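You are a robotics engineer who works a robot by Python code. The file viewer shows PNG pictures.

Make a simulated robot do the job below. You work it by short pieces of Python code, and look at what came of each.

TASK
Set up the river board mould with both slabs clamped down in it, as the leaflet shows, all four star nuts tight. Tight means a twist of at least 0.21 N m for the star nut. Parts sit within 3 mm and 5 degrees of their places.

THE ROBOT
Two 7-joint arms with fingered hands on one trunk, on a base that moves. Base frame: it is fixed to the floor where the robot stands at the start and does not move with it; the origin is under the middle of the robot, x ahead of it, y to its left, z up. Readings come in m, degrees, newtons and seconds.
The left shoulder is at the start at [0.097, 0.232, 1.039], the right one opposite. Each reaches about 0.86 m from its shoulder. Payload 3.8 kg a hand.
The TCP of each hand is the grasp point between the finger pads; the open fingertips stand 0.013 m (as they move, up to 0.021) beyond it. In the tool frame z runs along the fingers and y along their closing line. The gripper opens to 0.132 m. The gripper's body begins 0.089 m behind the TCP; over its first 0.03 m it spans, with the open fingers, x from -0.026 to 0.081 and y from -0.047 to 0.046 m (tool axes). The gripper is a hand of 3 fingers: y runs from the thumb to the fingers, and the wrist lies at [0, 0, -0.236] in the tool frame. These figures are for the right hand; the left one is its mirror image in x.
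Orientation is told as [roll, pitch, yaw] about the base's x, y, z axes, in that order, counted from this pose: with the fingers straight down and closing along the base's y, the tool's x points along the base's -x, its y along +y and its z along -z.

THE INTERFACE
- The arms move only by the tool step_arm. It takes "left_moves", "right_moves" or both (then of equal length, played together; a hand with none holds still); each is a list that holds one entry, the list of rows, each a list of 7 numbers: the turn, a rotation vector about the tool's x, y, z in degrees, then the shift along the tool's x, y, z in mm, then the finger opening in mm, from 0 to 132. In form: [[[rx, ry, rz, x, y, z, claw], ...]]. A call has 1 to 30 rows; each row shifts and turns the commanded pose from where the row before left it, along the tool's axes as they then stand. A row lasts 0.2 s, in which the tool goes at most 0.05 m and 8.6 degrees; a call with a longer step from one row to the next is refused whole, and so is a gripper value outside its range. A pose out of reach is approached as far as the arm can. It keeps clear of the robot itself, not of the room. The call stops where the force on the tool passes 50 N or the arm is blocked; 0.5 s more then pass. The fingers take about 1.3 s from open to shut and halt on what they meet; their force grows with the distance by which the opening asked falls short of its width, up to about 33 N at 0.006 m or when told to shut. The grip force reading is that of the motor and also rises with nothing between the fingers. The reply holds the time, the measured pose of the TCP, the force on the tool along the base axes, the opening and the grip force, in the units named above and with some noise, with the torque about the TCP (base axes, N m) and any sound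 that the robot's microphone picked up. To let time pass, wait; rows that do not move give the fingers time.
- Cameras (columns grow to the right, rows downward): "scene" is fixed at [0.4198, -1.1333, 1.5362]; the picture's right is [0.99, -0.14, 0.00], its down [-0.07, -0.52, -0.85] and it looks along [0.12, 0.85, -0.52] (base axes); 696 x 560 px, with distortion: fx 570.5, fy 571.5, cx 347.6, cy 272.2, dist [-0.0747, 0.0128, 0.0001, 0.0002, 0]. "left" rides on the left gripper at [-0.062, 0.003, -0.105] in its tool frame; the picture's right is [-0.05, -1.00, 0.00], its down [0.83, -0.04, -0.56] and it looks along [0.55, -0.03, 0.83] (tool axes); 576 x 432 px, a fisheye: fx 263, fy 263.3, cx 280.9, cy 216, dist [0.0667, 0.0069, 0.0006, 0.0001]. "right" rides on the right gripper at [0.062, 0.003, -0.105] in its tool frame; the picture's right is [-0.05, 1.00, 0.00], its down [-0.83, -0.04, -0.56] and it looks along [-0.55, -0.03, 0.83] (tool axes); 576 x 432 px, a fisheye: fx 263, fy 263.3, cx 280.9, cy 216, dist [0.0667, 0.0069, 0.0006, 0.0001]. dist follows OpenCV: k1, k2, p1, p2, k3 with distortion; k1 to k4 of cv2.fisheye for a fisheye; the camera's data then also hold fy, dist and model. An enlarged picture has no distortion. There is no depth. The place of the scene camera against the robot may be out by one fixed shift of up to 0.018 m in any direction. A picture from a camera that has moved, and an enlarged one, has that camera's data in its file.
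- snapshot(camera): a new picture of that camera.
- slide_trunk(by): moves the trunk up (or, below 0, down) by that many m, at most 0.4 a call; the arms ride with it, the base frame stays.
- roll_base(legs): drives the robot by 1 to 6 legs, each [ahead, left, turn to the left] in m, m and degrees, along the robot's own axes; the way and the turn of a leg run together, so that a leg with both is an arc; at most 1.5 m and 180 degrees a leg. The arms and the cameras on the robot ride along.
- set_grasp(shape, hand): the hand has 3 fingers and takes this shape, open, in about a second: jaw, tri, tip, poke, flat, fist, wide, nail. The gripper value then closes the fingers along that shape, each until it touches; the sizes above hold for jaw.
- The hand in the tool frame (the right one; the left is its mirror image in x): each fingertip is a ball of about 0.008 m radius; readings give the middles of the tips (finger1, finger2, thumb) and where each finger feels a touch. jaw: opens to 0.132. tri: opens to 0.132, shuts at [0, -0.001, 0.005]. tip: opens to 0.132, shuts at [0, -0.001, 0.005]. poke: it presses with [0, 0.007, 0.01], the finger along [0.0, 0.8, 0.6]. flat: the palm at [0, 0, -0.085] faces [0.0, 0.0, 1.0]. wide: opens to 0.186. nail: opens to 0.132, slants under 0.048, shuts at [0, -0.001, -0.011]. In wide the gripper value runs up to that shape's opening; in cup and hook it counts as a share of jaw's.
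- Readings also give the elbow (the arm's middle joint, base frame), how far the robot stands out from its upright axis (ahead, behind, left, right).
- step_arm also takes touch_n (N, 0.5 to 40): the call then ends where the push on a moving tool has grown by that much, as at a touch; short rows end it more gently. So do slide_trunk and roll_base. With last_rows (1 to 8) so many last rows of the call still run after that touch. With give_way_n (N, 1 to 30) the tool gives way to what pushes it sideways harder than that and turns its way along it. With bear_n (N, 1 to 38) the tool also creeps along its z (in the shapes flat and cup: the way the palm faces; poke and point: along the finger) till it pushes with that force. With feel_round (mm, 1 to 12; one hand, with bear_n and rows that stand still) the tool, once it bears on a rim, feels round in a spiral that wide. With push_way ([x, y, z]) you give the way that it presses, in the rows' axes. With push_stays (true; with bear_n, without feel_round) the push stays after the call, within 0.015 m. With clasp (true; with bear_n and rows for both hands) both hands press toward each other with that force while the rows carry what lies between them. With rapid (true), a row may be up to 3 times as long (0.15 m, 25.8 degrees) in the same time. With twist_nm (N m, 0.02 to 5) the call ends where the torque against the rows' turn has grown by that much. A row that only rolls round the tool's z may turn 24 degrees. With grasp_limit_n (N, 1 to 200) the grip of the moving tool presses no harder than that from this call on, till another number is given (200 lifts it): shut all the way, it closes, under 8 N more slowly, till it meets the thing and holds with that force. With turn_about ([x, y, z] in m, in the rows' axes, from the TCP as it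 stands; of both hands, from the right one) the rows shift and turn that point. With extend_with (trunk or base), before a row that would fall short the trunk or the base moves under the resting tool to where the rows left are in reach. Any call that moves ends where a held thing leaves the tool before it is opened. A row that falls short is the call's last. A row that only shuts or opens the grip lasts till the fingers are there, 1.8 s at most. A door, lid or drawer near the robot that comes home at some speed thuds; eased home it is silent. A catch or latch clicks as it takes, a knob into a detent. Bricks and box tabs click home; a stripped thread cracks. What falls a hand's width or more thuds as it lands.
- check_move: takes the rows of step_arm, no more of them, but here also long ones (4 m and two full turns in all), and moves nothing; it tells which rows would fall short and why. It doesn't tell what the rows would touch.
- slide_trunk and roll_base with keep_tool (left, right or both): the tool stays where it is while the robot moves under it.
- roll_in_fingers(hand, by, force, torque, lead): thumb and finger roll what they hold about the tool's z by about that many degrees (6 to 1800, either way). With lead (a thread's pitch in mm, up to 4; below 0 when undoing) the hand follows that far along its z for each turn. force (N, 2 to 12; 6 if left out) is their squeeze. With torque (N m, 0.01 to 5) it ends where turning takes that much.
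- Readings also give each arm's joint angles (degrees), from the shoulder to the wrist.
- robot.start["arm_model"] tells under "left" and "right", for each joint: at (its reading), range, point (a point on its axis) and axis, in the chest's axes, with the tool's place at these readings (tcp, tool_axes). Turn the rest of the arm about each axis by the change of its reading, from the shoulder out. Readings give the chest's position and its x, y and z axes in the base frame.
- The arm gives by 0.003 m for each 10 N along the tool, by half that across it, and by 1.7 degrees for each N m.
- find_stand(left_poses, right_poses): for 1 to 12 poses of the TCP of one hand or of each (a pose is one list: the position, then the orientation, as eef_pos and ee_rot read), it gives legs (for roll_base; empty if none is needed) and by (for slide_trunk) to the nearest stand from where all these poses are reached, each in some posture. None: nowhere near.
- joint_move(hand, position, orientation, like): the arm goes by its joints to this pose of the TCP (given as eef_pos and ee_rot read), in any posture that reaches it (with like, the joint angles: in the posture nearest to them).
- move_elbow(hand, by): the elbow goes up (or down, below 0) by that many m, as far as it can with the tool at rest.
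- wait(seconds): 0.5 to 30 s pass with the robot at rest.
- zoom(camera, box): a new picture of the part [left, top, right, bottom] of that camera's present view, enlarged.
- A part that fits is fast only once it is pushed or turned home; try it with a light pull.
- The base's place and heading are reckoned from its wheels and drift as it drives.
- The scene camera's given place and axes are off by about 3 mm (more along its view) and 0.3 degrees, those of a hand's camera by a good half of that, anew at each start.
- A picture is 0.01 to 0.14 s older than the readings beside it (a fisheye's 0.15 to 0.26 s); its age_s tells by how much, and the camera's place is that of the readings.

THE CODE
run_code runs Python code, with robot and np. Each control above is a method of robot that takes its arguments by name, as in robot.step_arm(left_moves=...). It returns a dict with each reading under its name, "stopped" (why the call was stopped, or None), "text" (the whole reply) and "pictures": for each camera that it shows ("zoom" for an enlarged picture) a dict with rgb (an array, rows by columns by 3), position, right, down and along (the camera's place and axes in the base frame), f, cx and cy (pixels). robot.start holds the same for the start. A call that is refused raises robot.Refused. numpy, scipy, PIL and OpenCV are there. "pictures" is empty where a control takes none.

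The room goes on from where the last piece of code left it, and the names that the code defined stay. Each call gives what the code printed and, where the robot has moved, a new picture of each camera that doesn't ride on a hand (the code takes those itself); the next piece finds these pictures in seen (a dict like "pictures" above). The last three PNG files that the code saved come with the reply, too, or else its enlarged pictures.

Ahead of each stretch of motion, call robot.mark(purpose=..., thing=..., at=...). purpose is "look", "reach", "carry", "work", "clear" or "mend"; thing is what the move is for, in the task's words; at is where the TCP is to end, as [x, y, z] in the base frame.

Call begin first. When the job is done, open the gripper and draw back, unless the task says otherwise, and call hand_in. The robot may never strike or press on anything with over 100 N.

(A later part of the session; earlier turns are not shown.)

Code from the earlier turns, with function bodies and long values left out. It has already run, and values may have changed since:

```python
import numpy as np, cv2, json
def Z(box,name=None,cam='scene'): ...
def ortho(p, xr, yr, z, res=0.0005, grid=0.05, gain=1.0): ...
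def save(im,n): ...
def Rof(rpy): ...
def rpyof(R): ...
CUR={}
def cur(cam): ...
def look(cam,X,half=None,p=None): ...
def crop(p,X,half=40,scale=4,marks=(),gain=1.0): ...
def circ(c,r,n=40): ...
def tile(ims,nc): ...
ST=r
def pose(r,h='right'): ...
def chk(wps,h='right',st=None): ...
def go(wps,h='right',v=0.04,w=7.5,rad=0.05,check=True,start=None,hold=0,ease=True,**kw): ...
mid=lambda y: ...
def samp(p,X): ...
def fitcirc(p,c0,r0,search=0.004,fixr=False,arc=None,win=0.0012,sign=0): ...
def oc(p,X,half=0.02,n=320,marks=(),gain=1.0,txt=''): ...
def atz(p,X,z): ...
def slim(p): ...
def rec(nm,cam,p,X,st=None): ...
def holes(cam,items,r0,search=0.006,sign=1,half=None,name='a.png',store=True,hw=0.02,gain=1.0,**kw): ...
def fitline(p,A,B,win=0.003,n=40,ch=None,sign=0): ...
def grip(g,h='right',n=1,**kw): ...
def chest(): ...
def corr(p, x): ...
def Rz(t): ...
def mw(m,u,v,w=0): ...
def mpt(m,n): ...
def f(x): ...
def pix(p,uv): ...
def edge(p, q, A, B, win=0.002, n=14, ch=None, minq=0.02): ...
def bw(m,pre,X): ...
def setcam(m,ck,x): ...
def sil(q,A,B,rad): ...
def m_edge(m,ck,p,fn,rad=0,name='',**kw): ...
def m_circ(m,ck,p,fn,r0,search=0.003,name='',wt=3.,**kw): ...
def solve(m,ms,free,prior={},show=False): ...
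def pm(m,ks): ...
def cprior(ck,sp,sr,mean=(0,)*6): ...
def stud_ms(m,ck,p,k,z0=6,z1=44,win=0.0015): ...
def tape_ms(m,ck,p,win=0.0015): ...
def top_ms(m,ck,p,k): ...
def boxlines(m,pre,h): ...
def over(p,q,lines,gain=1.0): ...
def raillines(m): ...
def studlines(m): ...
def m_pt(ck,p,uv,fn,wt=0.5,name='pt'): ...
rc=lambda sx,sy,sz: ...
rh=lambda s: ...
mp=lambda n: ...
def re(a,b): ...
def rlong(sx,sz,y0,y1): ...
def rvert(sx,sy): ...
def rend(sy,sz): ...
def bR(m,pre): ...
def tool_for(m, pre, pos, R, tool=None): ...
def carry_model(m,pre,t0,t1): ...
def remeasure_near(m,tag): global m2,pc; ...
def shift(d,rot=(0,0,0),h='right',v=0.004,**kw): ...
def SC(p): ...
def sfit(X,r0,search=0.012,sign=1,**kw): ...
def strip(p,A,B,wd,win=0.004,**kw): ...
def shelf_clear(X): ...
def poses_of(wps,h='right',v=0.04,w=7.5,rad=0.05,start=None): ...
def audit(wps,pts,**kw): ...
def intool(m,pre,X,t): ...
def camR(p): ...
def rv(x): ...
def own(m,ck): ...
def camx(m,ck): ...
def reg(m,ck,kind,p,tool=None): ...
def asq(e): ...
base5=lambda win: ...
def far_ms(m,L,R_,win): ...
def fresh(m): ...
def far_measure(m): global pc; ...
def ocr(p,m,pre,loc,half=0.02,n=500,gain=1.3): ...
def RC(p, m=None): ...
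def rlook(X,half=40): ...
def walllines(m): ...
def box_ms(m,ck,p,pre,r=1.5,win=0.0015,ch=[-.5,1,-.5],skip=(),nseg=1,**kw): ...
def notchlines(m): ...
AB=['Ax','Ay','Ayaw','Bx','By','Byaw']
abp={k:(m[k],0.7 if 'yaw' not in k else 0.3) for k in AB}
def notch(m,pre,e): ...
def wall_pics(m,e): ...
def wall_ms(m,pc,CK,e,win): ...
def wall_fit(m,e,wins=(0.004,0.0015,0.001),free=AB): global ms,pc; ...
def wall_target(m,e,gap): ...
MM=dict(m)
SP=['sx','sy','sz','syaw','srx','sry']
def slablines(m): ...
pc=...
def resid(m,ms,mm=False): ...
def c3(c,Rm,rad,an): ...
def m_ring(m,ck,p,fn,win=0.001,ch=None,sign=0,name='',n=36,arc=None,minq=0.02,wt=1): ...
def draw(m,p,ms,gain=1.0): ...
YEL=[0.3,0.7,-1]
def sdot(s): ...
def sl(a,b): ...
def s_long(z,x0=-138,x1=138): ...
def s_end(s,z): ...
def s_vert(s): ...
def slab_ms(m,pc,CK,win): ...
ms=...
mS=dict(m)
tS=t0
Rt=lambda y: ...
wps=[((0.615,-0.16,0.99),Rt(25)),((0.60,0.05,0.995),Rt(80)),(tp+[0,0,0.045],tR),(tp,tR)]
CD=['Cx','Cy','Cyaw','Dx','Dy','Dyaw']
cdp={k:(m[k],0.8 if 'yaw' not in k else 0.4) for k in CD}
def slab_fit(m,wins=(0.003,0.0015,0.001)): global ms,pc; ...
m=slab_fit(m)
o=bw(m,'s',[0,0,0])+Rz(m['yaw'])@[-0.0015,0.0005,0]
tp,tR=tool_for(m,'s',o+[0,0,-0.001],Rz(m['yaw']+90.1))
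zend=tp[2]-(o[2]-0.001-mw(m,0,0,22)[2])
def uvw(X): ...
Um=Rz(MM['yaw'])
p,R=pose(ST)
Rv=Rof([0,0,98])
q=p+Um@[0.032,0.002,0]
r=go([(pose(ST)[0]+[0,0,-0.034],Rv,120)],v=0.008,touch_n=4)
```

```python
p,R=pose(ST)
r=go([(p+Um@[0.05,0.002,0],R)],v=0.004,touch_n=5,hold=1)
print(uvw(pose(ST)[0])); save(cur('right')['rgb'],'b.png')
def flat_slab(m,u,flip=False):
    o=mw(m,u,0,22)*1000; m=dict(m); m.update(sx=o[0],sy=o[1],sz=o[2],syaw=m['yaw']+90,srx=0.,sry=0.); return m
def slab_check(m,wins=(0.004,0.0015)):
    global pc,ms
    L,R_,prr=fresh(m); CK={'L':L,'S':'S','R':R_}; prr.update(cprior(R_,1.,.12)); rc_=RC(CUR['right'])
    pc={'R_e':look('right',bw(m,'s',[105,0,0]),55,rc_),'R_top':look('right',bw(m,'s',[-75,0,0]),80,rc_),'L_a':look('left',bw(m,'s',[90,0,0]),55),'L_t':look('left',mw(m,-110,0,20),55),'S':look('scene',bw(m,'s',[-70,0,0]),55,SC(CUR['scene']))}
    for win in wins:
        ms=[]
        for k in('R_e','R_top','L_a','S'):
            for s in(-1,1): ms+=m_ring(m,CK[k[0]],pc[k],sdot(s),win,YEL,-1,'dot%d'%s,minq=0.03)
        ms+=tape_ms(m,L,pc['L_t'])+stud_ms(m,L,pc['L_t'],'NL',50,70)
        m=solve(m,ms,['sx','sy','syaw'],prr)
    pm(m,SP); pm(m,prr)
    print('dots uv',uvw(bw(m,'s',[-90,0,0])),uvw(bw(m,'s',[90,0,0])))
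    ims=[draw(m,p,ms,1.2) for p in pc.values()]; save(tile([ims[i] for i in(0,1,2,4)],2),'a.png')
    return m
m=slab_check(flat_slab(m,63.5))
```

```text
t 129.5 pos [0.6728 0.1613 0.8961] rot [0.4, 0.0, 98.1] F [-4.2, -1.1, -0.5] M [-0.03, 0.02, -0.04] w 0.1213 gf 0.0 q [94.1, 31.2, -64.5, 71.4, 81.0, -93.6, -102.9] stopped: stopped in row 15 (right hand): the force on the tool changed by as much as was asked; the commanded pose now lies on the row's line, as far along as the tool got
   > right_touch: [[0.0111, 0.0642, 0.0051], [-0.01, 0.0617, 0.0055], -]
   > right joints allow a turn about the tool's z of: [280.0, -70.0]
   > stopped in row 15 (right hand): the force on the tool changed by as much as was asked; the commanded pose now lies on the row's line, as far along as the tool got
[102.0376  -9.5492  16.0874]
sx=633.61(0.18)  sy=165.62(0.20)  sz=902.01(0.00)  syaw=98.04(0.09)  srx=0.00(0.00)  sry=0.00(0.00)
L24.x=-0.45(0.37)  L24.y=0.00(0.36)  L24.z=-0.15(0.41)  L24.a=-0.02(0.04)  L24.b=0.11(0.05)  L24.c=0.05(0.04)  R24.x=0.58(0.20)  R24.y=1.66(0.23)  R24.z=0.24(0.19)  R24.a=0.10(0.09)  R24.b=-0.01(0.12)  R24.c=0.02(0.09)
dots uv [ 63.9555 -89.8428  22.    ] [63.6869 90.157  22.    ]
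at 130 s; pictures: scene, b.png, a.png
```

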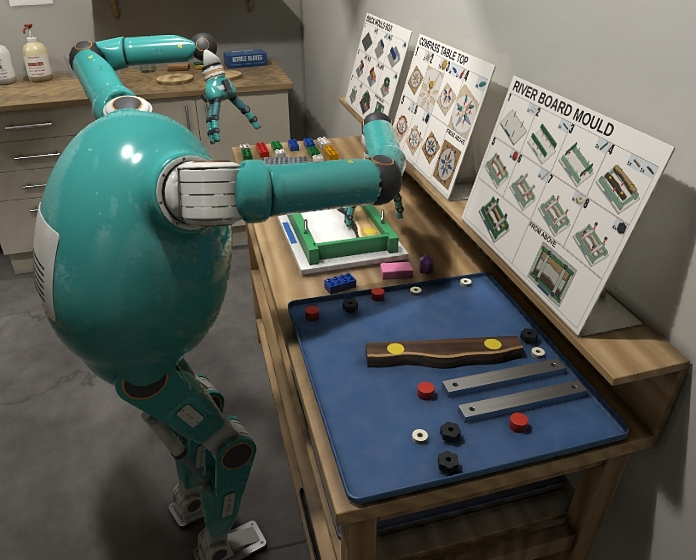

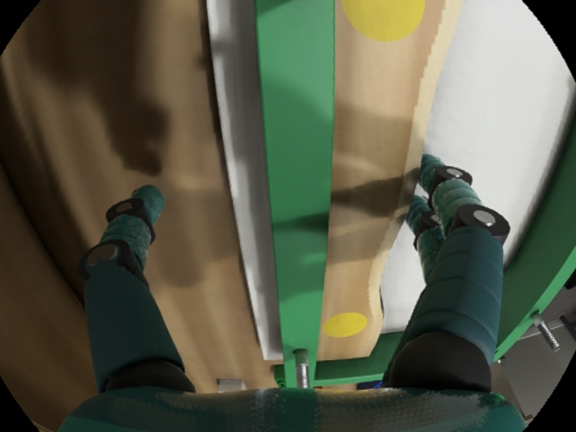

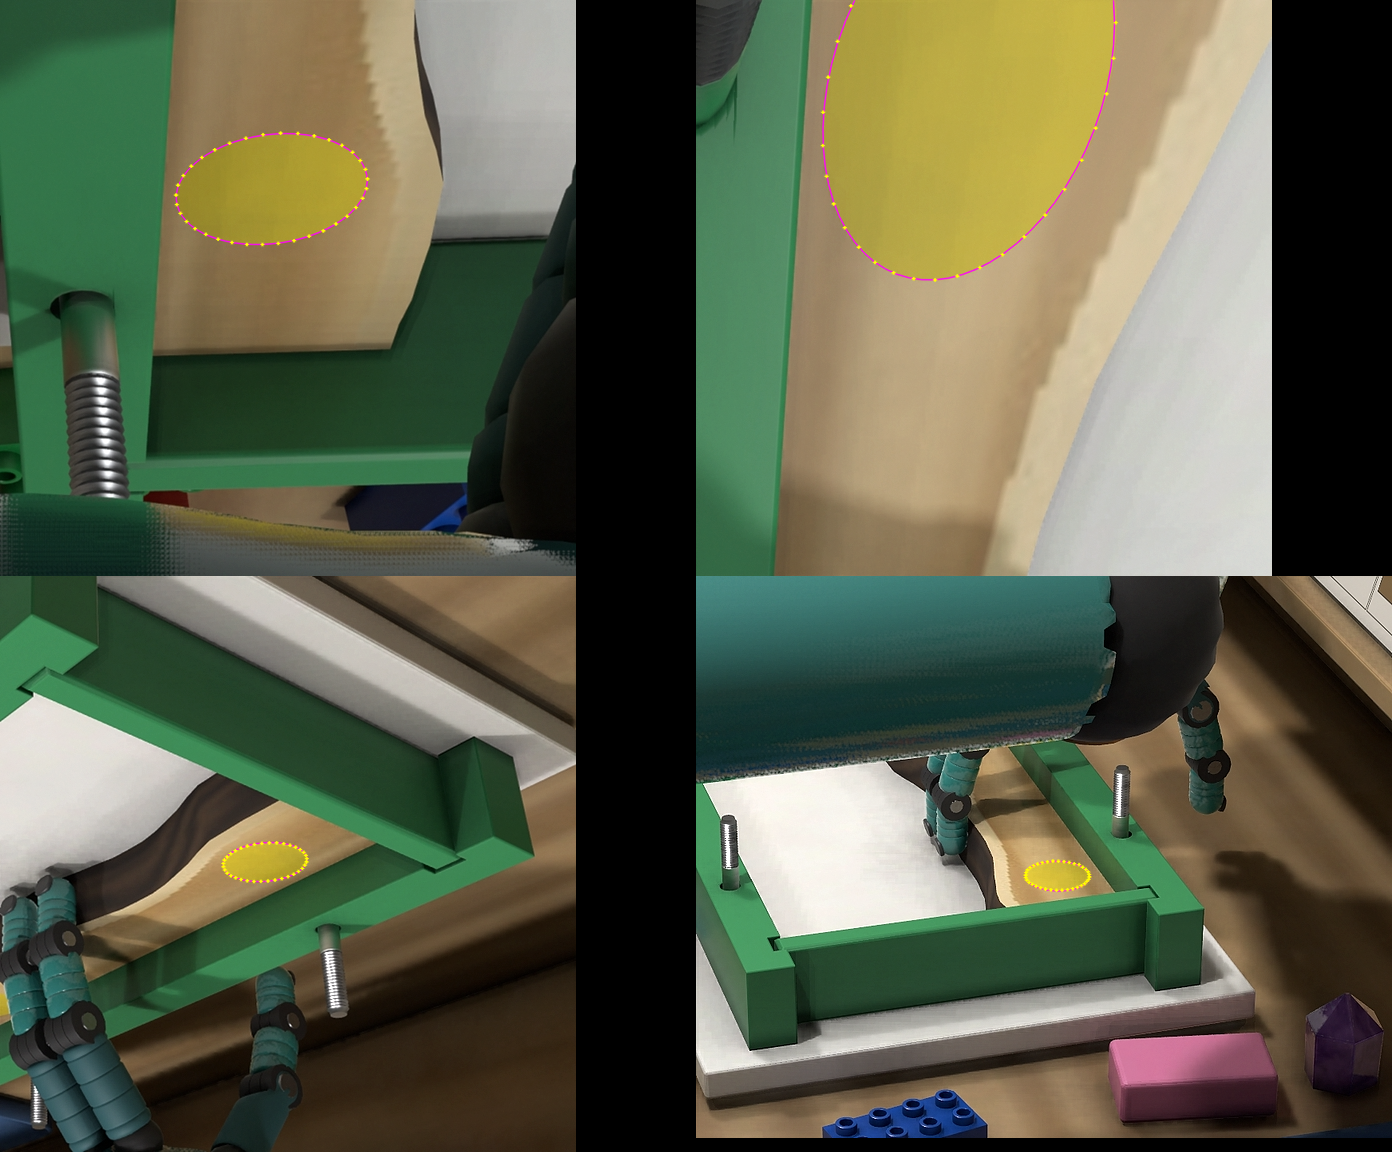

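```python
DOT={'FR':bw(m,'s',[-90,0,0]),'FL':bw(m,'s',[90,0,0])}
d1=sfit((0.796,-0.368,0.885),0.0154,0.004,sign=0); d2=sfit((0.616,-0.355,0.885),0.0154,0.004,sign=0); print(d1[1:],d2[1:])
cD=(d1[1]+d2[1])/2; yD=np.degrees(np.arctan2(*(d1[1]-d2[1])[[1,0]])); print(cD,yD)
gp=cD[:2]+[-0.003,-0.0065]
p,R=pose(ST)
robot.mark(purpose='reach',thing='dark slab',at=[gp[0],gp[1],0.881])
r=go([(p+Um@[-0.008,0,0.004],R,120),(p+Um@[-0.012,0,0.095],R,120),((0.65,-0.02,0.995),65,95),((*gp,0.965),yD,70),((*gp,0.925),yD,70)],v=0.04,rad=[0.004,0.025,0.1,0.025],hold=2)
cur('right'); pw=RC(Z([130,0,440,320],None,'right'))
save(CUR['right']['rgb'],'a.png')
save(ortho(pw,(0.60,0.87),(-0.44,-0.30),0.885,0.0003,grid=0.02,gain=1.3),'b.png')
```

```text
(array([ 0.7963, -0.3674,  0.885 ]), np.float64(0.01564560640654944), np.float64(0.08716619468040694)) (array([ 0.6166, -0.3538,  0.885 ]), np.float64(0.015629698768179816), np.float64(0.04771240747966967))
[ 0.7064 -0.3606  0.885 ] -4.323565129702193
t 133.9 pos [ 0.702  -0.3657  0.925 ] rot [0.1, -0.3, -4.6] F [0.3, 0.1, -0.1] M [-0.01, 0.0, -0.03] w 0.0691 gf 0.1 q [56.1, 117.5, -59.9, 109.4, 108.6, -66.0, -49.5] stopped: None
   > right joints allow a turn about the tool's z of: [220.0, -120.0]
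at 134 s; pictures: scene, a.png, b.png
```

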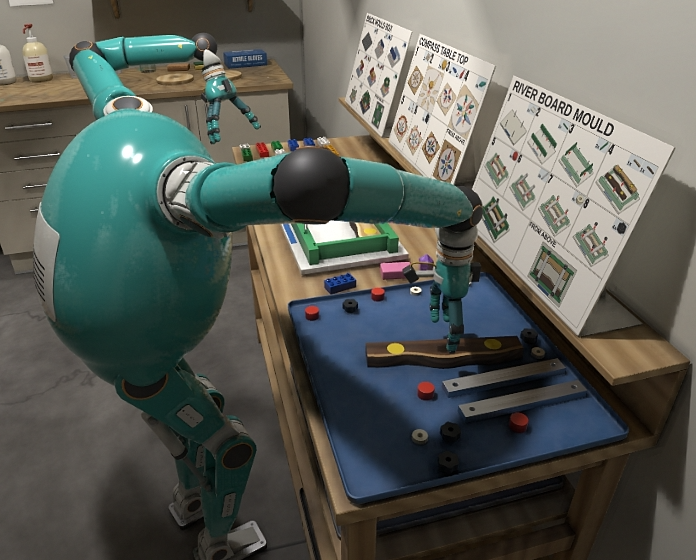

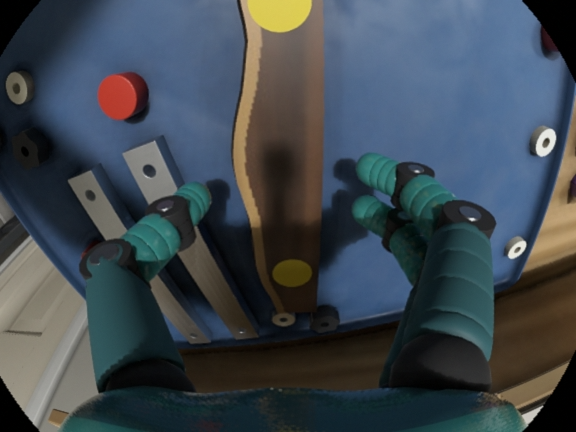

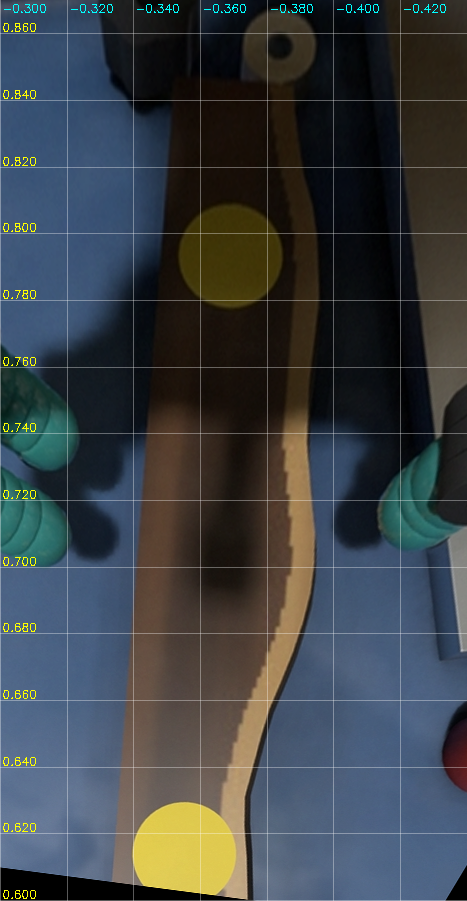

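```python
gp=np.array([0.7035,-0.3685])
r=go([((*gp,0.903),yD,69),((*gp,0.8815),yD,68)],v=0.01,rad=0.008,touch_n=4,hold=1)
r=grip(0,n=1)
robot.mark(purpose='carry',thing='dark slab',at=[0.553,0.154,0.898])
p,R=pose(ST)
r=go([(p+[0,0,0.045],R),((0.645,-0.33,0.945),R)],v=0.025,rad=0.02,hold=2)
m=dict(MM); L,R_,prr=fresh(m); t0=pose(ST); CK={'L':L,'S':'S','R':R_}
ctr=t0[0]+t0[1]@[0,0.0065,-0.004]
m.update(sx=ctr[0]*1000,sy=ctr[1]*1000,sz=ctr[2]*1000,syaw=yD,srx=0.,sry=0.,sL=286.,se=21.,sH=22.,sr=15.4)
pc={'R_e':look('right',bw(m,'s',[100,0,0]),50,RC(CUR['right'])),'R_top':Z([170,0,400,150],None,'right'),'S':look('scene',bw(m,'s',[0,0,-10]),85,SC(CUR['scene'])),'L':look('left',bw(m,'s',[0,0,-10]),55)}
pw_={**prr,**cprior('S',1.5,.02,own(m,'S'))}
for win in (0.005,0.002,0.001):
    ms=slab_ms(m,pc,CK,win); m=solve(m,ms,SP+(['sL','se'] if win<0.003 else []),pw_,win<0.002); pm(m,SP+['sL','se','sH','sr'])
save(tile([draw(m,p,ms,1.5) for p in pc.values()],2),'a.png')
mS=dict(m); setcam(mS,'S',own(MM,'S')); tS=t0; print('in tool',intool(m,'s',[0,0,0],t0))
```

```text
t 136.2 pos [ 0.7047 -0.3696  0.8825] rot [-0.1, 0.2, -4.3] F [-0.2, 0.5, 0.5] M [0.0, 0.01, 0.03] w 0.0679 gf 0.0 q [53.0, 113.7, -62.3, 107.9, 105.5, -61.4, -49.2] stopped: None
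   > right joints allow a turn about the tool's z of: [220.0, -120.0]
t 137.7 pos [ 0.7048 -0.3697  0.8825] rot [-0.1, 0.1, -4.3] F [-0.2, 0.6, -0.1] M [-0.03, -0.03, 0.0] w 0.0501 gf 33.4 q [53.0, 113.7, -62.3, 107.9, 105.5, -61.3, -49.2] stopped: None
   > right_touch: [[0.0125, 0.028, 0.0045], [-0.0106, 0.0275, 0.0049], [0.0013, -0.0276, 0.0052]]
   > right joints allow a turn about the tool's z of: [220.0, -120.0]
   tips [[0.0125, 0.0334, 0.0048], [-0.0127, 0.0326, 0.0044], [0.0, -0.0321, 0.0032]]
t 139.5 pos [ 0.6435 -0.33    0.9431] rot [-0.1, 0.1, -4.3] F [-0.4, -0.4, -2.2] M [-0.02, 0.01, 0.0] w 0.0502 gf 33.1 q [61.4, 123.1, -61.7, 124.3, 107.6, -65.8, -39.3] stopped: None
   > right_touch: [[0.0122, 0.0278, 0.0047], [-0.0106, 0.028, 0.0046], [0.001, -0.0271, 0.0053]]
   > right joints allow a turn about the tool's z of: [210.0, -130.0]
sx=642.96(0.37)  sy=-322.65(0.38)  sz=945.69(0.40)  syaw=-4.87(0.08)  srx=0.28(0.27)  sry=-0.13(0.06)  sL=286.00(0.00)  se=21.00(0.00)  sH=22.00(0.00)  sr=15.40(0.00)
sx=642.93(0.38)  sy=-322.61(0.39)  sz=945.67(0.40)  syaw=-4.86(0.08)  srx=0.35(0.29)  sry=-0.15(0.06)  sL=285.81(0.32)  se=20.92(0.11)  sH=22.00(0.00)  sr=15.40(0.00)
R25:dot1 1.15| R25:e1 0.12| R25:top 0.01| R25:dot-1 0.36| R25:top -0.05| S:dot-1 4.34| S:e-1 0.00| S:dot1 3.55| S:e1 0.03| S:top 0.27| L25:dot-1 4.40| L25:e-1 0.16| L25:dot1 1.28| L25:e1 0.21| L25:top -0.17| L25:bot 0.16| L25:v-1 -0.14| L25:v1 0.20|
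sx=642.94(0.38)  sy=-322.62(0.39)  sz=945.66(0.40)  syaw=-4.86(0.08)  srx=0.37(0.29)  sry=-0.15(0.06)  sL=285.84(0.32)  se=20.92(0.11)  sH=22.00(0.00)  sr=15.40(0.00)
in tool [ 0.0011  0.0073 -0.0026]
at 140 s; pictures: scene, a.png
```

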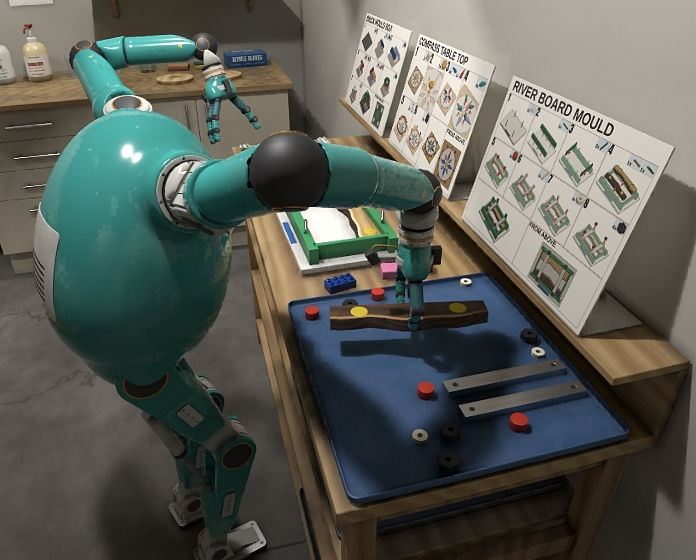

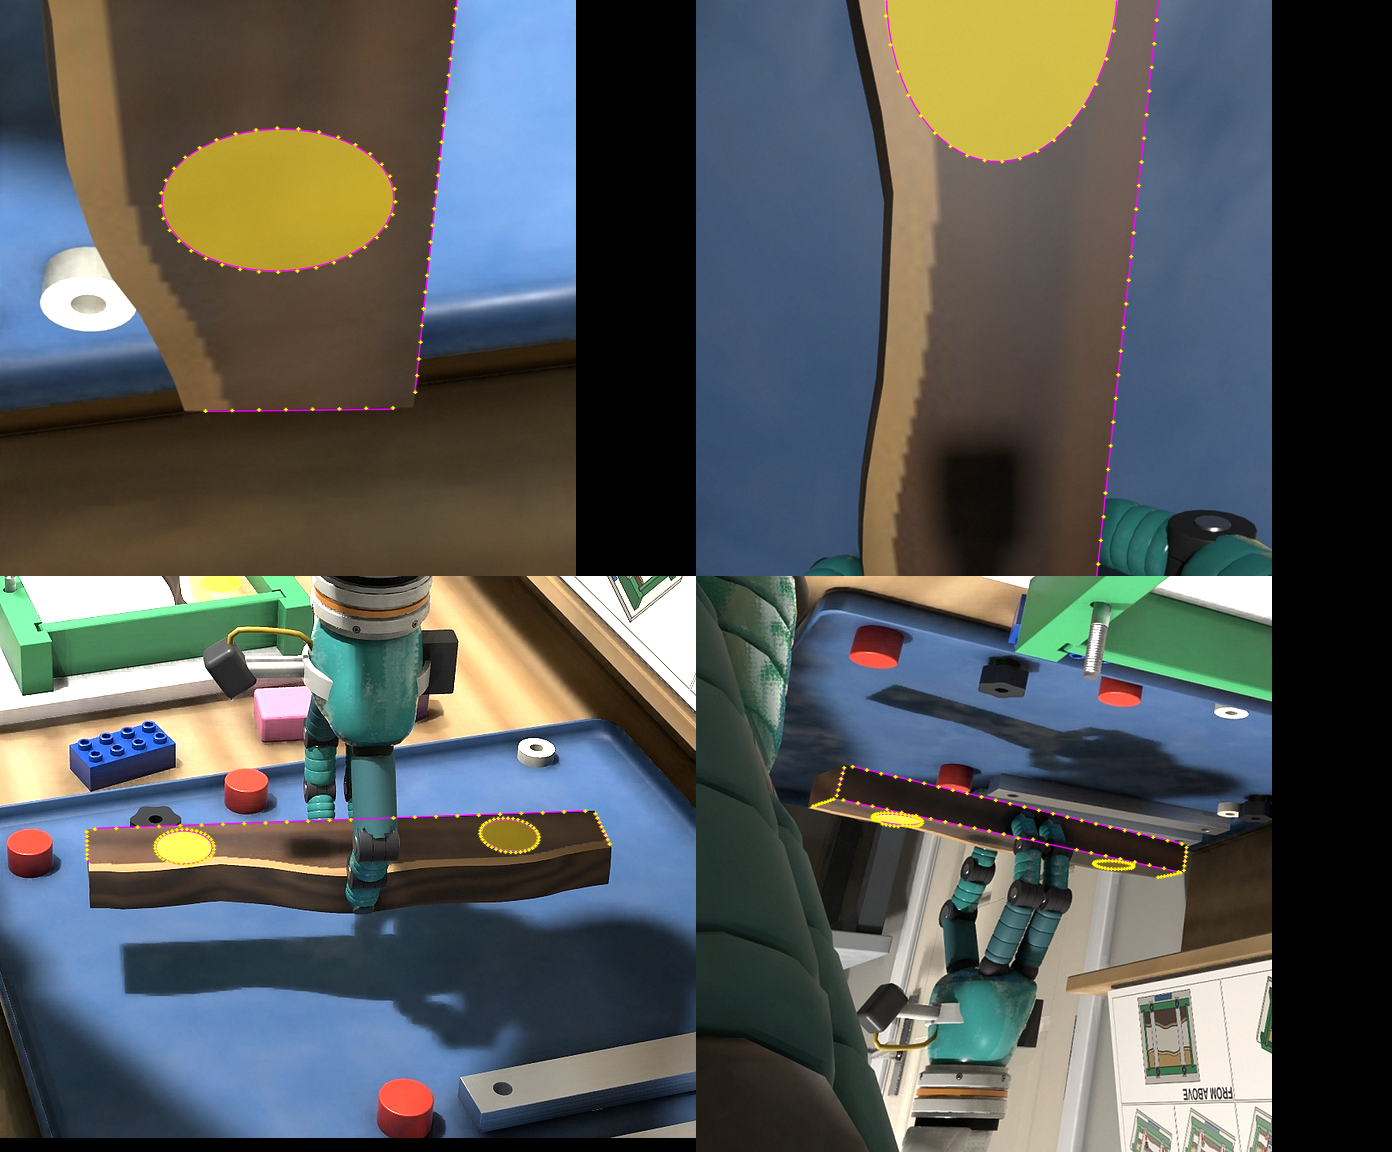

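```python
mS.update(sL=286.,se=21.)
tp,tR=tool_for(mS,'s',mw(mS,-26,0,67),Rz(mS['yaw']+90.1),tS); print(tp,rpyof(tR))
Rt=lambda y:Rz(y-rpyof(tR)[2])@tR
wps=[((0.615,-0.2,0.99),Rt(20)),((0.57,0.04,0.997),Rt(78)),(tp+[0,0,0.047],tR),(tp,tR)]
r=go(wps,v=0.035,rad=[0.05,0.06,0.02],hold=2)
m=slab_fit(carry_model(mS,'s',tS,pose(ST)))
print(uvw(bw(m,'s',[0,0,0])))
```

```text
[0.5518 0.1552 0.9445] [-0.467   0.2517 98.6151]
t 143.7 pos [0.5526 0.1536 0.9435] rot [-0.4, 0.1, 98.6] F [-0.1, 0.2, -1.1] M [0.0, -0.03, -0.01] w 0.0495 gf 32.9 q [100.4, 34.3, -68.0, 96.6, 89.1, -94.6, -78.7] stopped: None
   > right_touch: [[0.0126, 0.028, 0.0045], [-0.0102, 0.0276, 0.0047], [0.0012, -0.0277, 0.0051]]
   > right joints allow a turn about the tool's z of: [250.0, -90.0]
R26:dot1 1.77| R26:e1 0.08| R26:top 0.06| R26:dot-1 1.07| R26:top -0.01| L26:dot1 2.77| L26:e1 -0.04| L26:top 0.09| L26:bot -0.04| L26:v1 -0.10| L26:dot-1 2.22| L26:e-1 0.03| L26:top 0.15| L26:bot 0.05| L26:v-1 0.18| S:dot-1 3.37| S:e-1 0.31| S:e1 0.70| S:top -0.12| S:bot -0.25| S:v-1 -0.17| R26:x++ 0.07| R26:y-+ -0.11| R26:x-- 0.01| R26:x++ 0.10| L26:x-+ -0.25| L26:x+- 0.15| L26:y++ 0.57| L26:x-+ -0.30| L26:x-+ 0.28| L26:x+- 0.09| L26:y++ -0.33| S:x-- -0.34| S:x++ 0.23| S:y++ 0.33| S:x-+ -0.23| S:x+- 0.12| S:y-- 0.11| S:z-- 0.55| S:x-+ 0.19| S:y-- 0.03| S:z-- 0.10| L26:x-+ -0.16| L26:x+- 0.09| L26:y-+ 0.02| L26:z-+ 0.22| R26:x-+ -0.05| R26:x-- 0.01| R26:x++ -0.00| L26:t0 0.08| L26:t1 -0.02| L26:tR -0.24| L26:tL -0.12| L26:NL+ 0.20| L26:NL- -0.16| R26:FR+ 1.05| R26:FR- -0.83| R26:NR+ 0.02| R26:NR- -0.18|
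sx=546.55(0.09)  sy=151.98(0.12)  sz=947.00(0.08)  syaw=97.97(0.04)  srx=-0.13(0.24)  sry=-0.13(0.03)  Cx=592.33(0.22)  Cy=7.94(0.22)  Cyaw=8.08(0.22)  Dx=549.37(0.23)  Dy=304.31(0.19)  Dyaw=8.24(0.15)  Ax=476.07(0.10)  Ay=143.04(0.26)  Ayaw=97.87(0.05)  Bx=665.08(0.20)  By=169.75(0.30)  Byaw=98.09(0.09)
L26.x=-0.13(0.28)  L26.y=-0.39(0.24)  L26.z=-0.59(0.35)  L26.a=-0.01(0.03)  L26.b=0.10(0.04)  L26.c=0.09(0.03)  R26.x=0.69(0.10)  R26.y=0.58(0.11)  R26.z=1.19(0.12)  R26.a=0.09(0.05)  R26.b=-0.08(0.07)  R26.c=-0.02(0.04)
C corner: gap to wall 0.14  height 5.01
C corner: gap to wall 0.04  height 5.13
D corner: gap to wall 1.21  height 5.66
D corner: gap to wall 1.45  height 5.78
[-24.2914  -1.2969  66.9834]
at 144 s; pictures: scene, a.png, b.png
```

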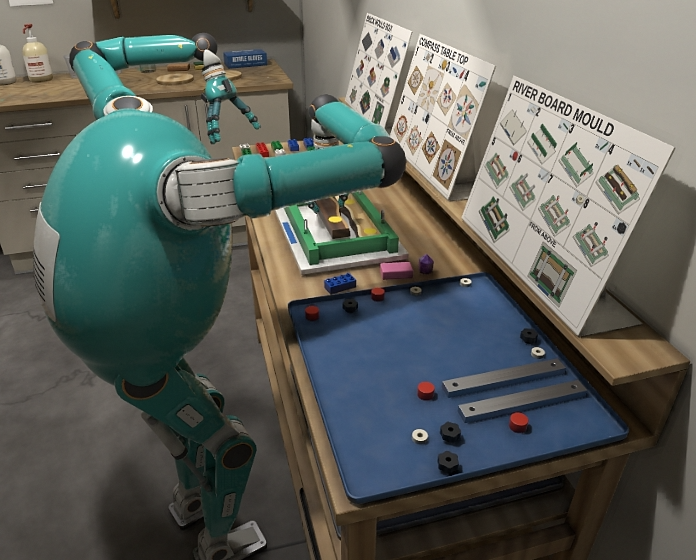

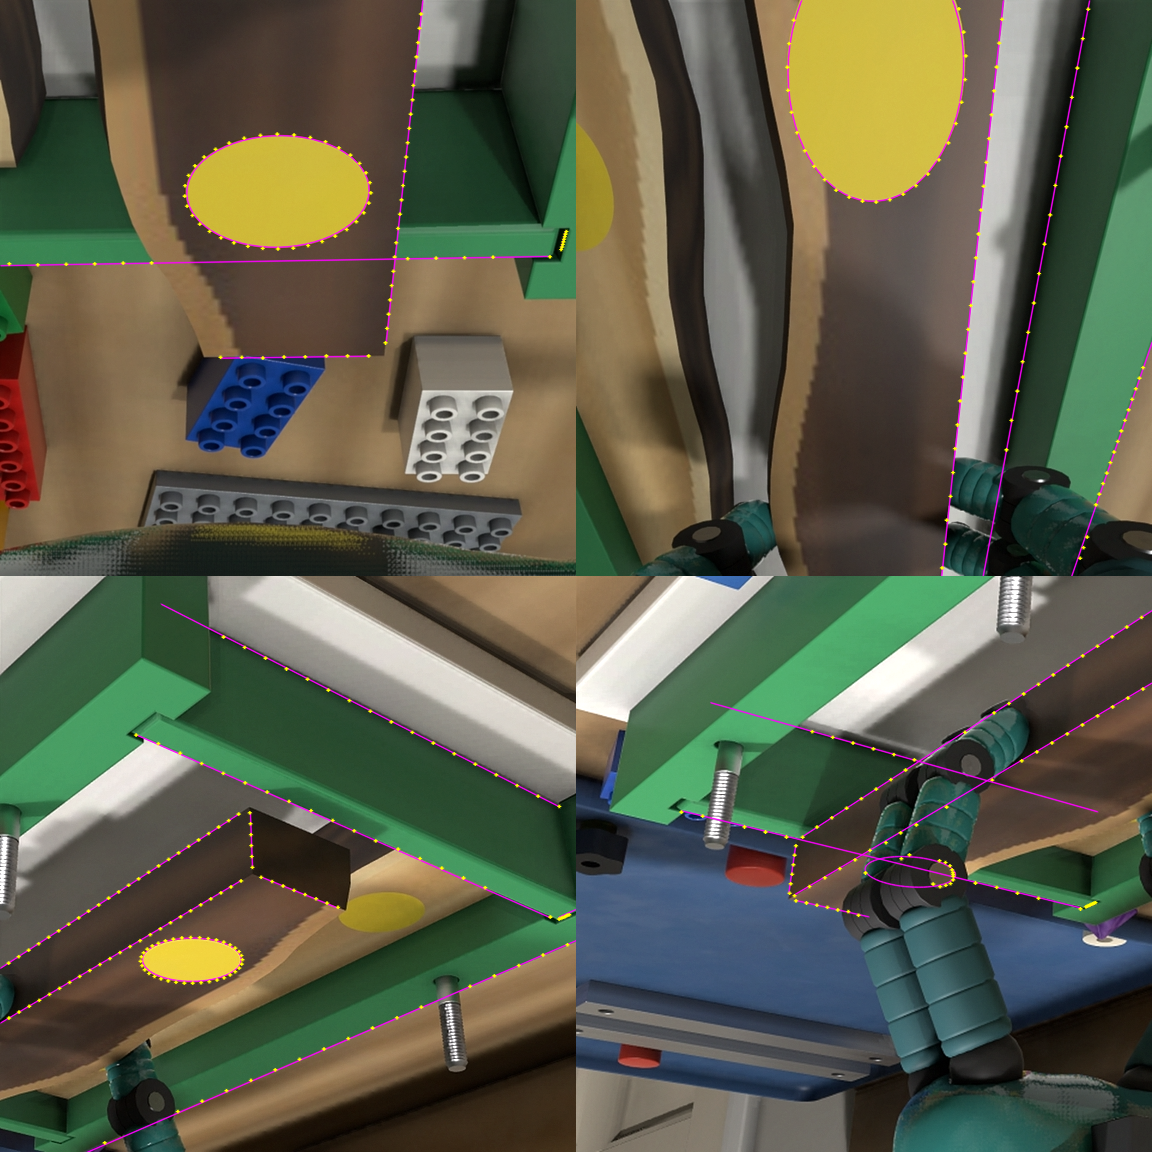

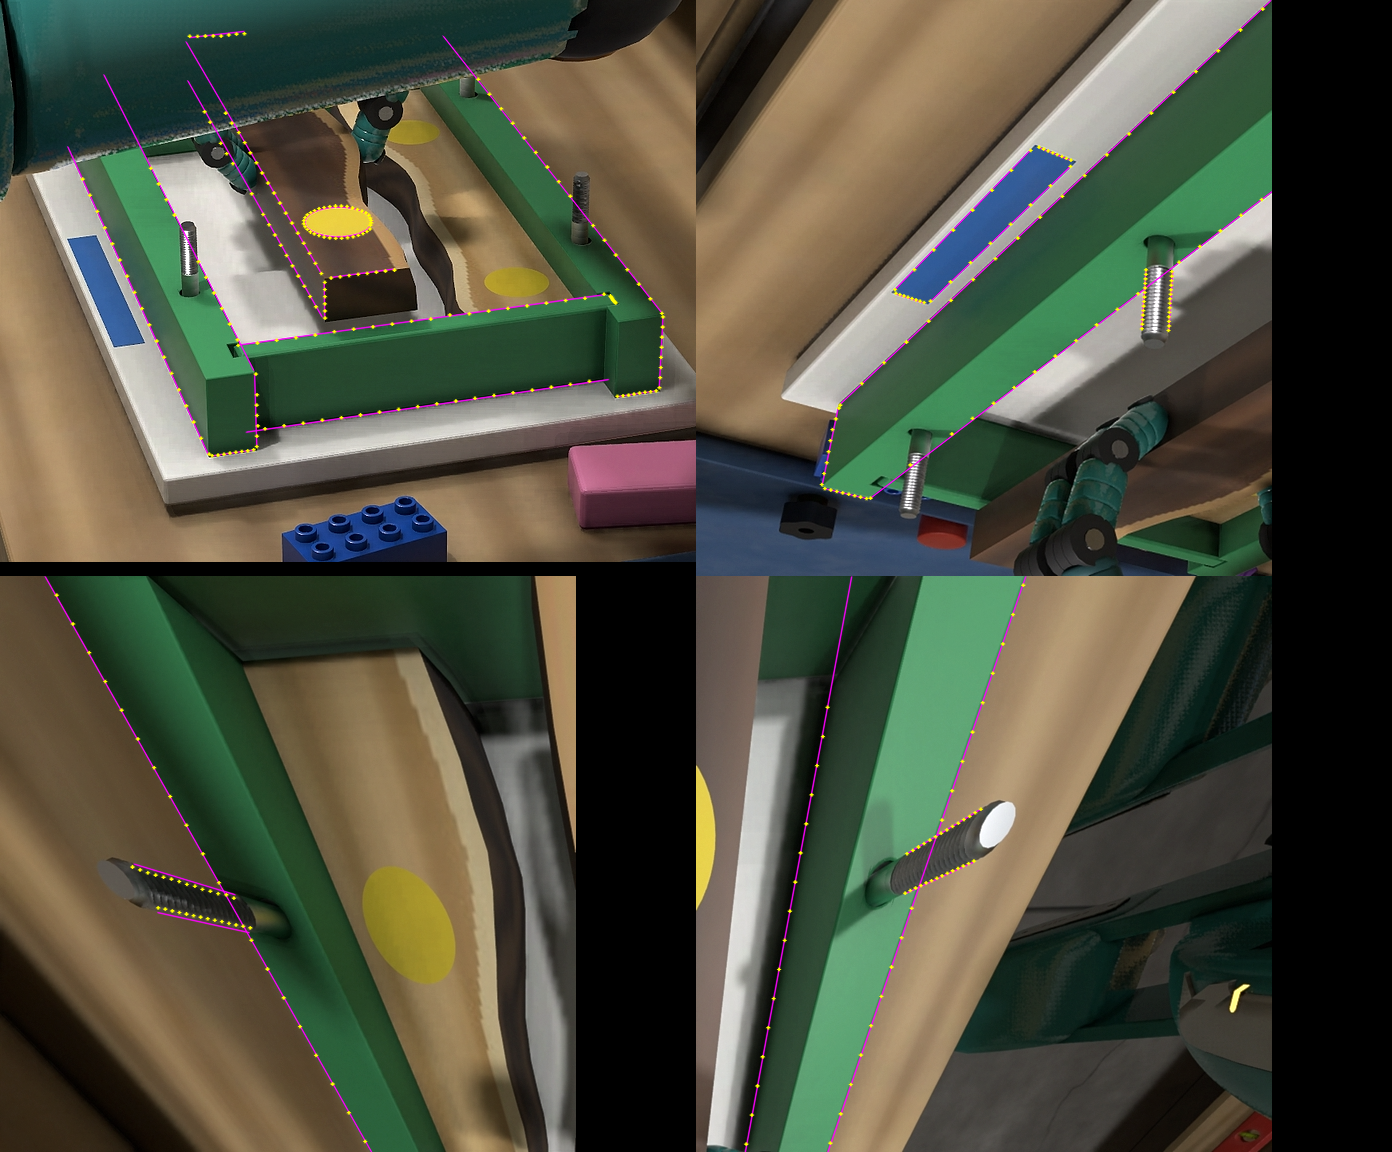

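```python
t0=pose(ST); o=bw(m,'s',[0,0,0])+Um@[-0.0025,0.0007,0]
tp,tR=tool_for(m,'s',o+[0,0,-0.003],Rz(m['yaw']+90.1)); drop=o[2]-0.003-mw(m,0,0,22)[2]
r=go([(tp,t0[1]),(tp+[0,0,-0.009],t0[1])],v=0.0025,rad=0.0005,touch_n=4)
if not r['stopped']:
    p,R=pose(ST); r=go([(p+[0,0,-drop+0.009-0.002],R)],v=0.005,touch_n=5,hold=1)
print(uvw(pose(ST)[0]))
if pose(ST)[0][2]<0.902:
    grip(63); p,R=pose(ST); Rv=Rof([0,0,98])
    q=p+Um@[-0.031,0,0]
    robot.mark(purpose='work',thing='dark slab',at=[float(x) for x in mw(MM,-94,0,17)])
    r=go([(p+[0,0,0.046],Rv,63),(q+[0,0,0.048],Rv,128),(q+[0,0,0.032],Rv,128)],v=0.012,rad=0.012)
    r=go([(pose(ST)[0]+[0,0,-0.034],Rv,128)],v=0.008,touch_n=4)
print(uvw(pose(ST)[0])); save(cur('right')['rgb'],'b.png')
cur('left'); save(look('left',mw(m,-30,0,25),85)['rgb'],'a.png')
```

```text
t 145.4 pos [0.5484 0.1553 0.9328] rot [-0.4, 0.1, 98.6] F [-0.1, 0.2, -1.3] M [0.01, 0.0, 0.01] w 0.0495 gf 32.8 q [99.5, 33.7, -68.7, 97.0, 88.0, -93.8, -78.1] stopped: None
   > right_touch: [[0.011, 0.0281, 0.0051], [-0.0107, 0.0276, 0.0055], [0.0003, -0.0272, 0.0042]]
   > right joints allow a turn about the tool's z of: [250.0, -90.0]
t 147.6 pos [0.5499 0.1558 0.9002] rot [-0.4, 0.1, 98.5] F [0.1, -1.2, -1.0] M [-0.01, -0.03, 0.03] w 0.0495 gf 33.4 q [96.6, 32.7, -70.7, 96.4, 84.7, -91.4, -78.6] stopped: None
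   > right_touch: [[0.0113, 0.0283, 0.0048], [-0.0109, 0.0278, 0.0057], [0.0009, -0.0272, 0.0051]]
   > right joints allow a turn about the tool's z of: [250.0, -90.0]
[-20.4403   2.02    20.1874]
t 148.8 pos [0.5499 0.1558 0.9001] rot [-0.4, 0.1, 98.5] F [0.0, -0.1, 0.8] M [0.02, 0.03, 0.01] w 0.0623 gf 0.1 q [96.6, 32.7, -70.7, 96.4, 84.7, -91.4, -78.6] stopped: None
   > right joints allow a turn about the tool's z of: [250.0, -90.0]
   tips [[0.0116, 0.0392, 0.0054], [-0.0115, 0.0395, 0.0044], [0.0002, -0.04, 0.0038]]
t 151.2 pos [0.5194 0.1503 0.9331] rot [0.0, -0.1, 98.1] F [-0.2, 0.5, 0.3] M [0.01, 0.0, 0.0] w 0.1279 gf 0.0 q [99.3, 32.9, -68.9, 101.4, 88.4, -93.5, -72.4] stopped: None
   > right joints allow a turn about the tool's z of: [240.0, -100.0]
t 153.1 pos [0.5183 0.1535 0.8974] rot [0.0, -0.1, 98.1] F [-0.5, -0.3, 0.6] M [0.01, 0.05, 0.01] w 0.1284 gf 0.1 q [96.2, 31.9, -71.2, 101.0, 84.7, -91.0, -72.8] stopped: None
   > right joints allow a turn about the tool's z of: [250.0, -100.0]
[-52.0543   4.1174  17.3874]
at 153 s; pictures: scene, b.png, a.png
```

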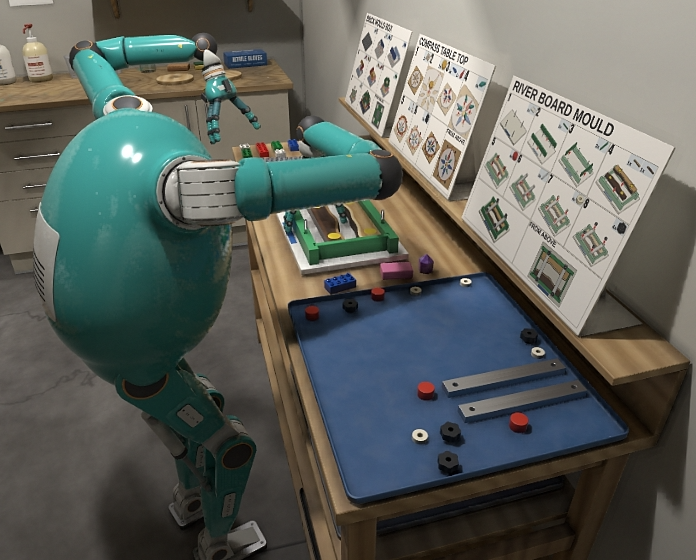

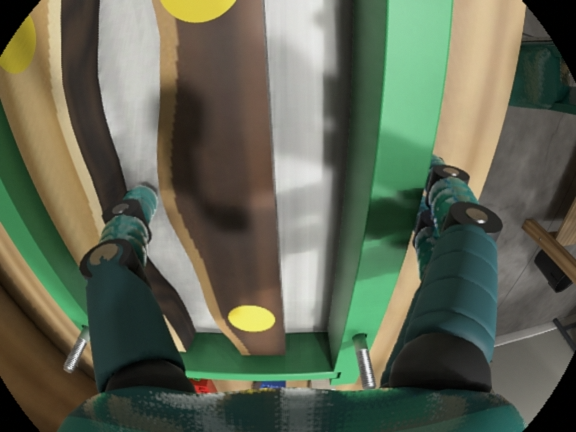

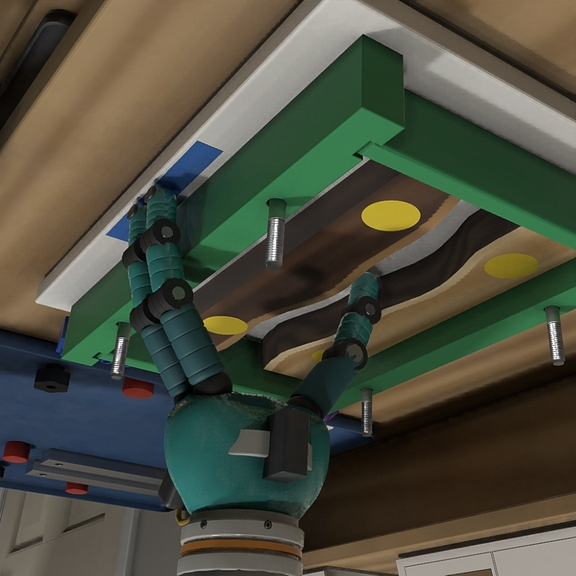

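```python
p,R=pose(ST)
r=go([(p+Um@[-0.05,-0.002,0],R)],v=0.004,touch_n=5,hold=1)
print(uvw(pose(ST)[0])); save(cur('right')['rgb'],'b.png')
m=slab_check(flat_slab(m,-63.5))
```

```text
t 157.0 pos [0.4739 0.1435 0.8982] rot [0.0, 0.4, 98.2] F [5.5, 1.8, -0.2] M [0.01, -0.05, 0.04] w 0.1285 gf 0.1 q [96.3, 29.4, -71.5, 107.4, 84.3, -92.3, -64.1] stopped: stopped in row 15 (right hand): the force on the tool changed by as much as was asked; the commanded pose now lies on the row's line, as far along as the tool got
   > right_touch: [-, -, [0.0005, -0.0683, 0.0035]]
   > right joints allow a turn about the tool's z of: [240.0, -100.0]
   > stopped in row 15 (right hand): the force on the tool changed by as much as was asked; the commanded pose now lies on the row's line, as far along as the tool got
[-97.4113   0.3612  18.1874]
sx=508.28(0.14)  sy=146.57(0.17)  sz=902.01(0.00)  syaw=97.77(0.07)  srx=0.00(0.00)  sry=0.00(0.00)
L27.x=-0.07(0.37)  L27.y=0.04(0.32)  L27.z=-0.48(0.41)  L27.a=-0.00(0.04)  L27.b=0.08(0.06)  L27.c=0.08(0.05)  R27.x=0.93(0.17)  R27.y=-0.47(0.19)  R27.z=-1.21(0.19)  R27.a=0.01(0.10)  R27.b=0.05(0.12)  R27.c=-0.19(0.08)
dots uv [-63.2396 -91.36    22.    ] [-62.6445  88.639   22.    ]
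at 157 s; pictures: scene, b.png, a.png
```

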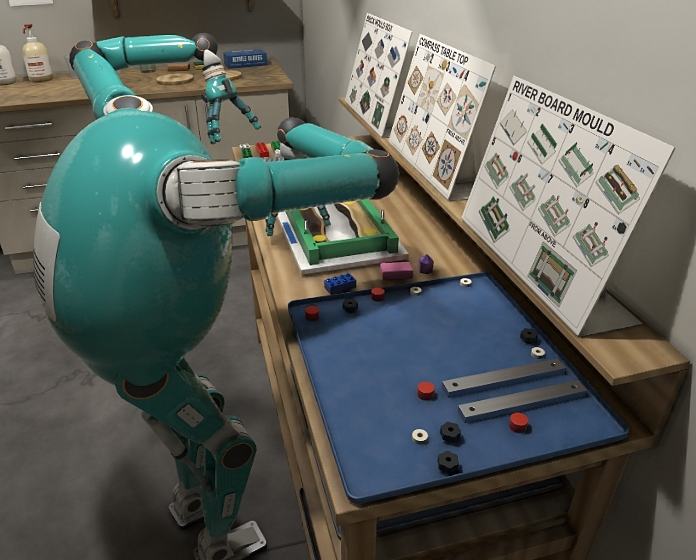

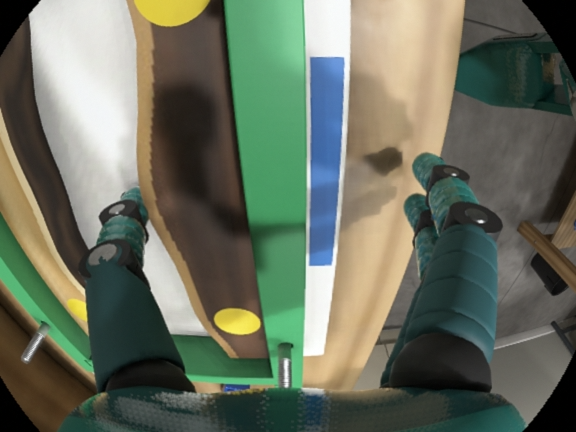

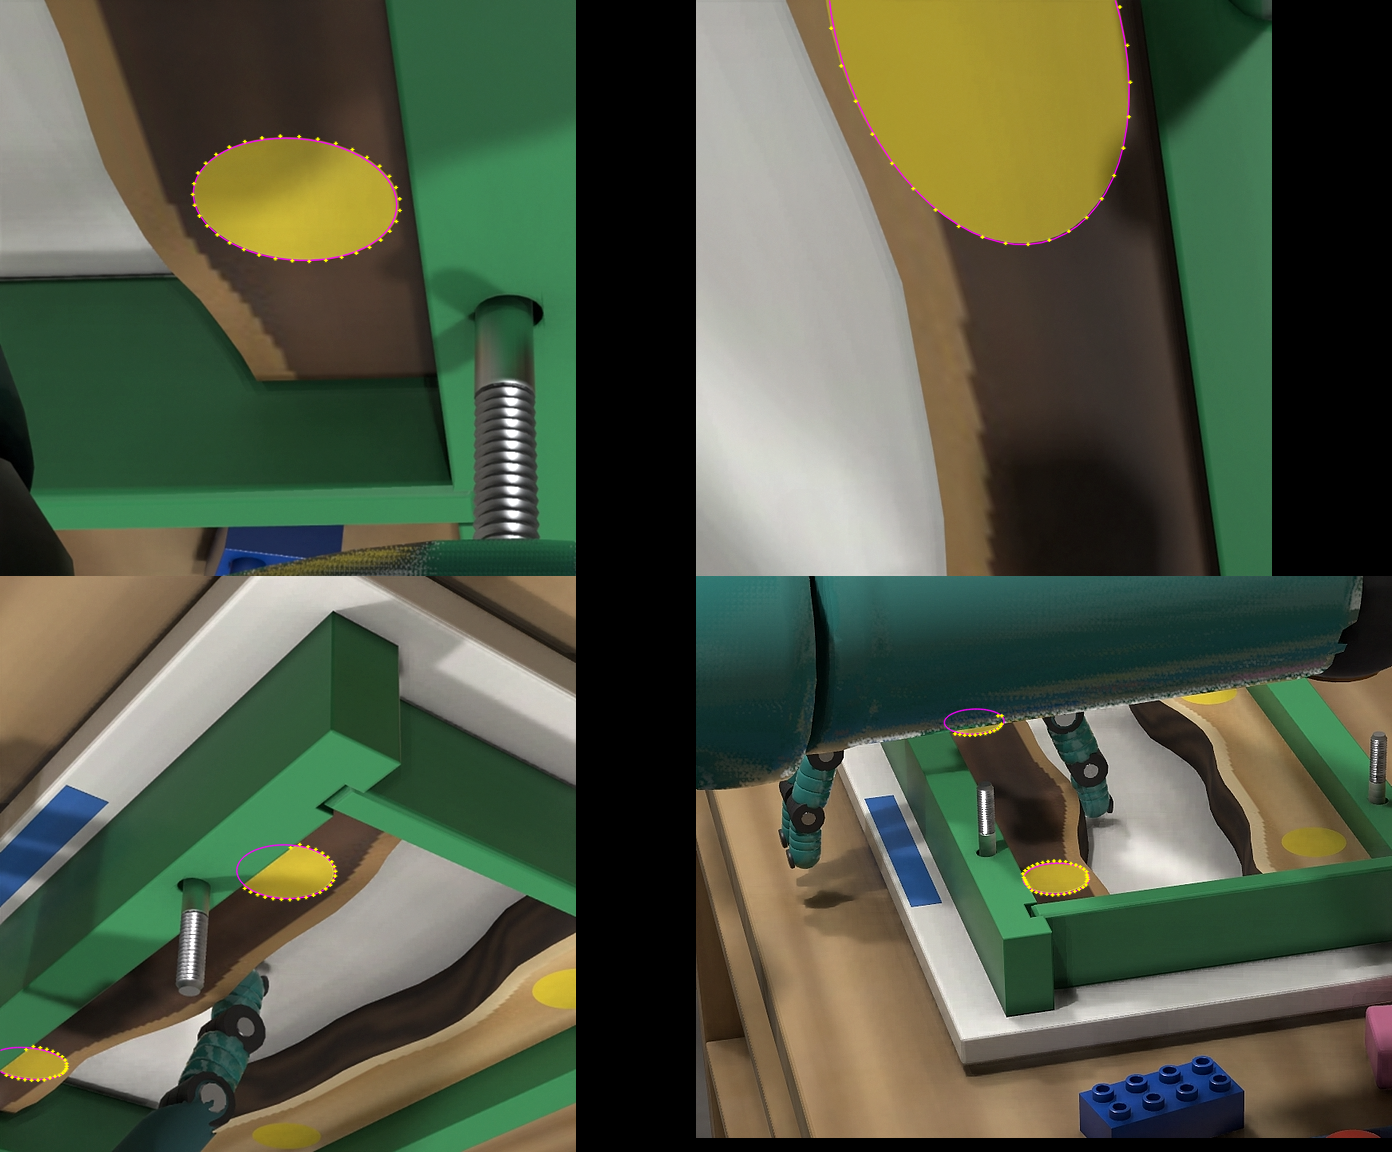

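```python
DOT.update(NR=bw(m,'s',[-90,0,0]),NL=bw(m,'s',[90,0,0]))
cur('scene'); ZF=0.863
PK={}; ims=[]
for k,X in {'p1':(0.476,-0.203),'p2':(0.619,-0.155),'p3':(0.646,-0.456),'p4':(0.775,-0.545)}.items():
    p,cc,rr,e=sfit((*X,0.881),0.0132,0.008,sign=0); PK[k]=cc; print(k,cc,rr,e)
    ims.append(crop(p,cc+[0,0,-0.008],70,3,marks=[circ(cc,rr),circ((cc[0],cc[1],ZF),0.014)]))
save(tile(ims,4),'a.png')
p,R=pose(ST)
robot.mark(purpose='reach',thing='red puck',at=[float(PK['p2'][0]),float(PK['p2'][1]),0.877])
print(chk([((0.53,0.0,0.99),[0,0,40]),((0.56,-0.2,0.95),[0,12,0]),((0.476,-0.203,0.92),[0,12,0]),((0.476,-0.203,0.877),[0,12,0])]))
print(chk([((0.53,0.0,0.99),[0,0,40]),((0.56,-0.2,0.95),[0,16,0]),((0.476,-0.203,0.92),[0,16,0]),((0.476,-0.203,0.877),[0,16,0])]))
```

```text
p1 [ 0.4777 -0.2049  0.881 ] 0.014001622098044657 0.12463224254497537
p2 [ 0.6216 -0.1566  0.881 ] 0.013971287732648443 0.10383414206516575
p3 [ 0.6464 -0.4566  0.881 ] 0.013840783714273048 0.112931801416486
p4 [ 0.7736 -0.5497  0.881 ] 0.01389683094243857 0.10173195093574725
right hand would fall short: row 3, 4 (row 3: joint 4 at its end (1 is at the shoulder); short by 0.028 m and 0.0 degrees; another posture of the arm reaches the last pose; with extend_with the robot looks for a place from which the rows are in reach)
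right fingertips at the last pose, as now bent (base frame): [[0.46, -0.131, 0.874], [0.483, -0.131, 0.868], [0.472, -0.278, 0.873]]
right hand would fall short: row 3, 4 (row 3: joint 4 at its end (1 is at the shoulder); short by 0.019 m and 0.0 degrees; another posture of the arm reaches the last pose; with extend_with the robot looks for a place from which the rows are in reach)
right fingertips at the last pose, as now bent (base frame): [[0.46, -0.131, 0.875], [0.483, -0.131, 0.867], [0.472, -0.278, 0.873]]
at 157 s; pictures: scene, a.png
```

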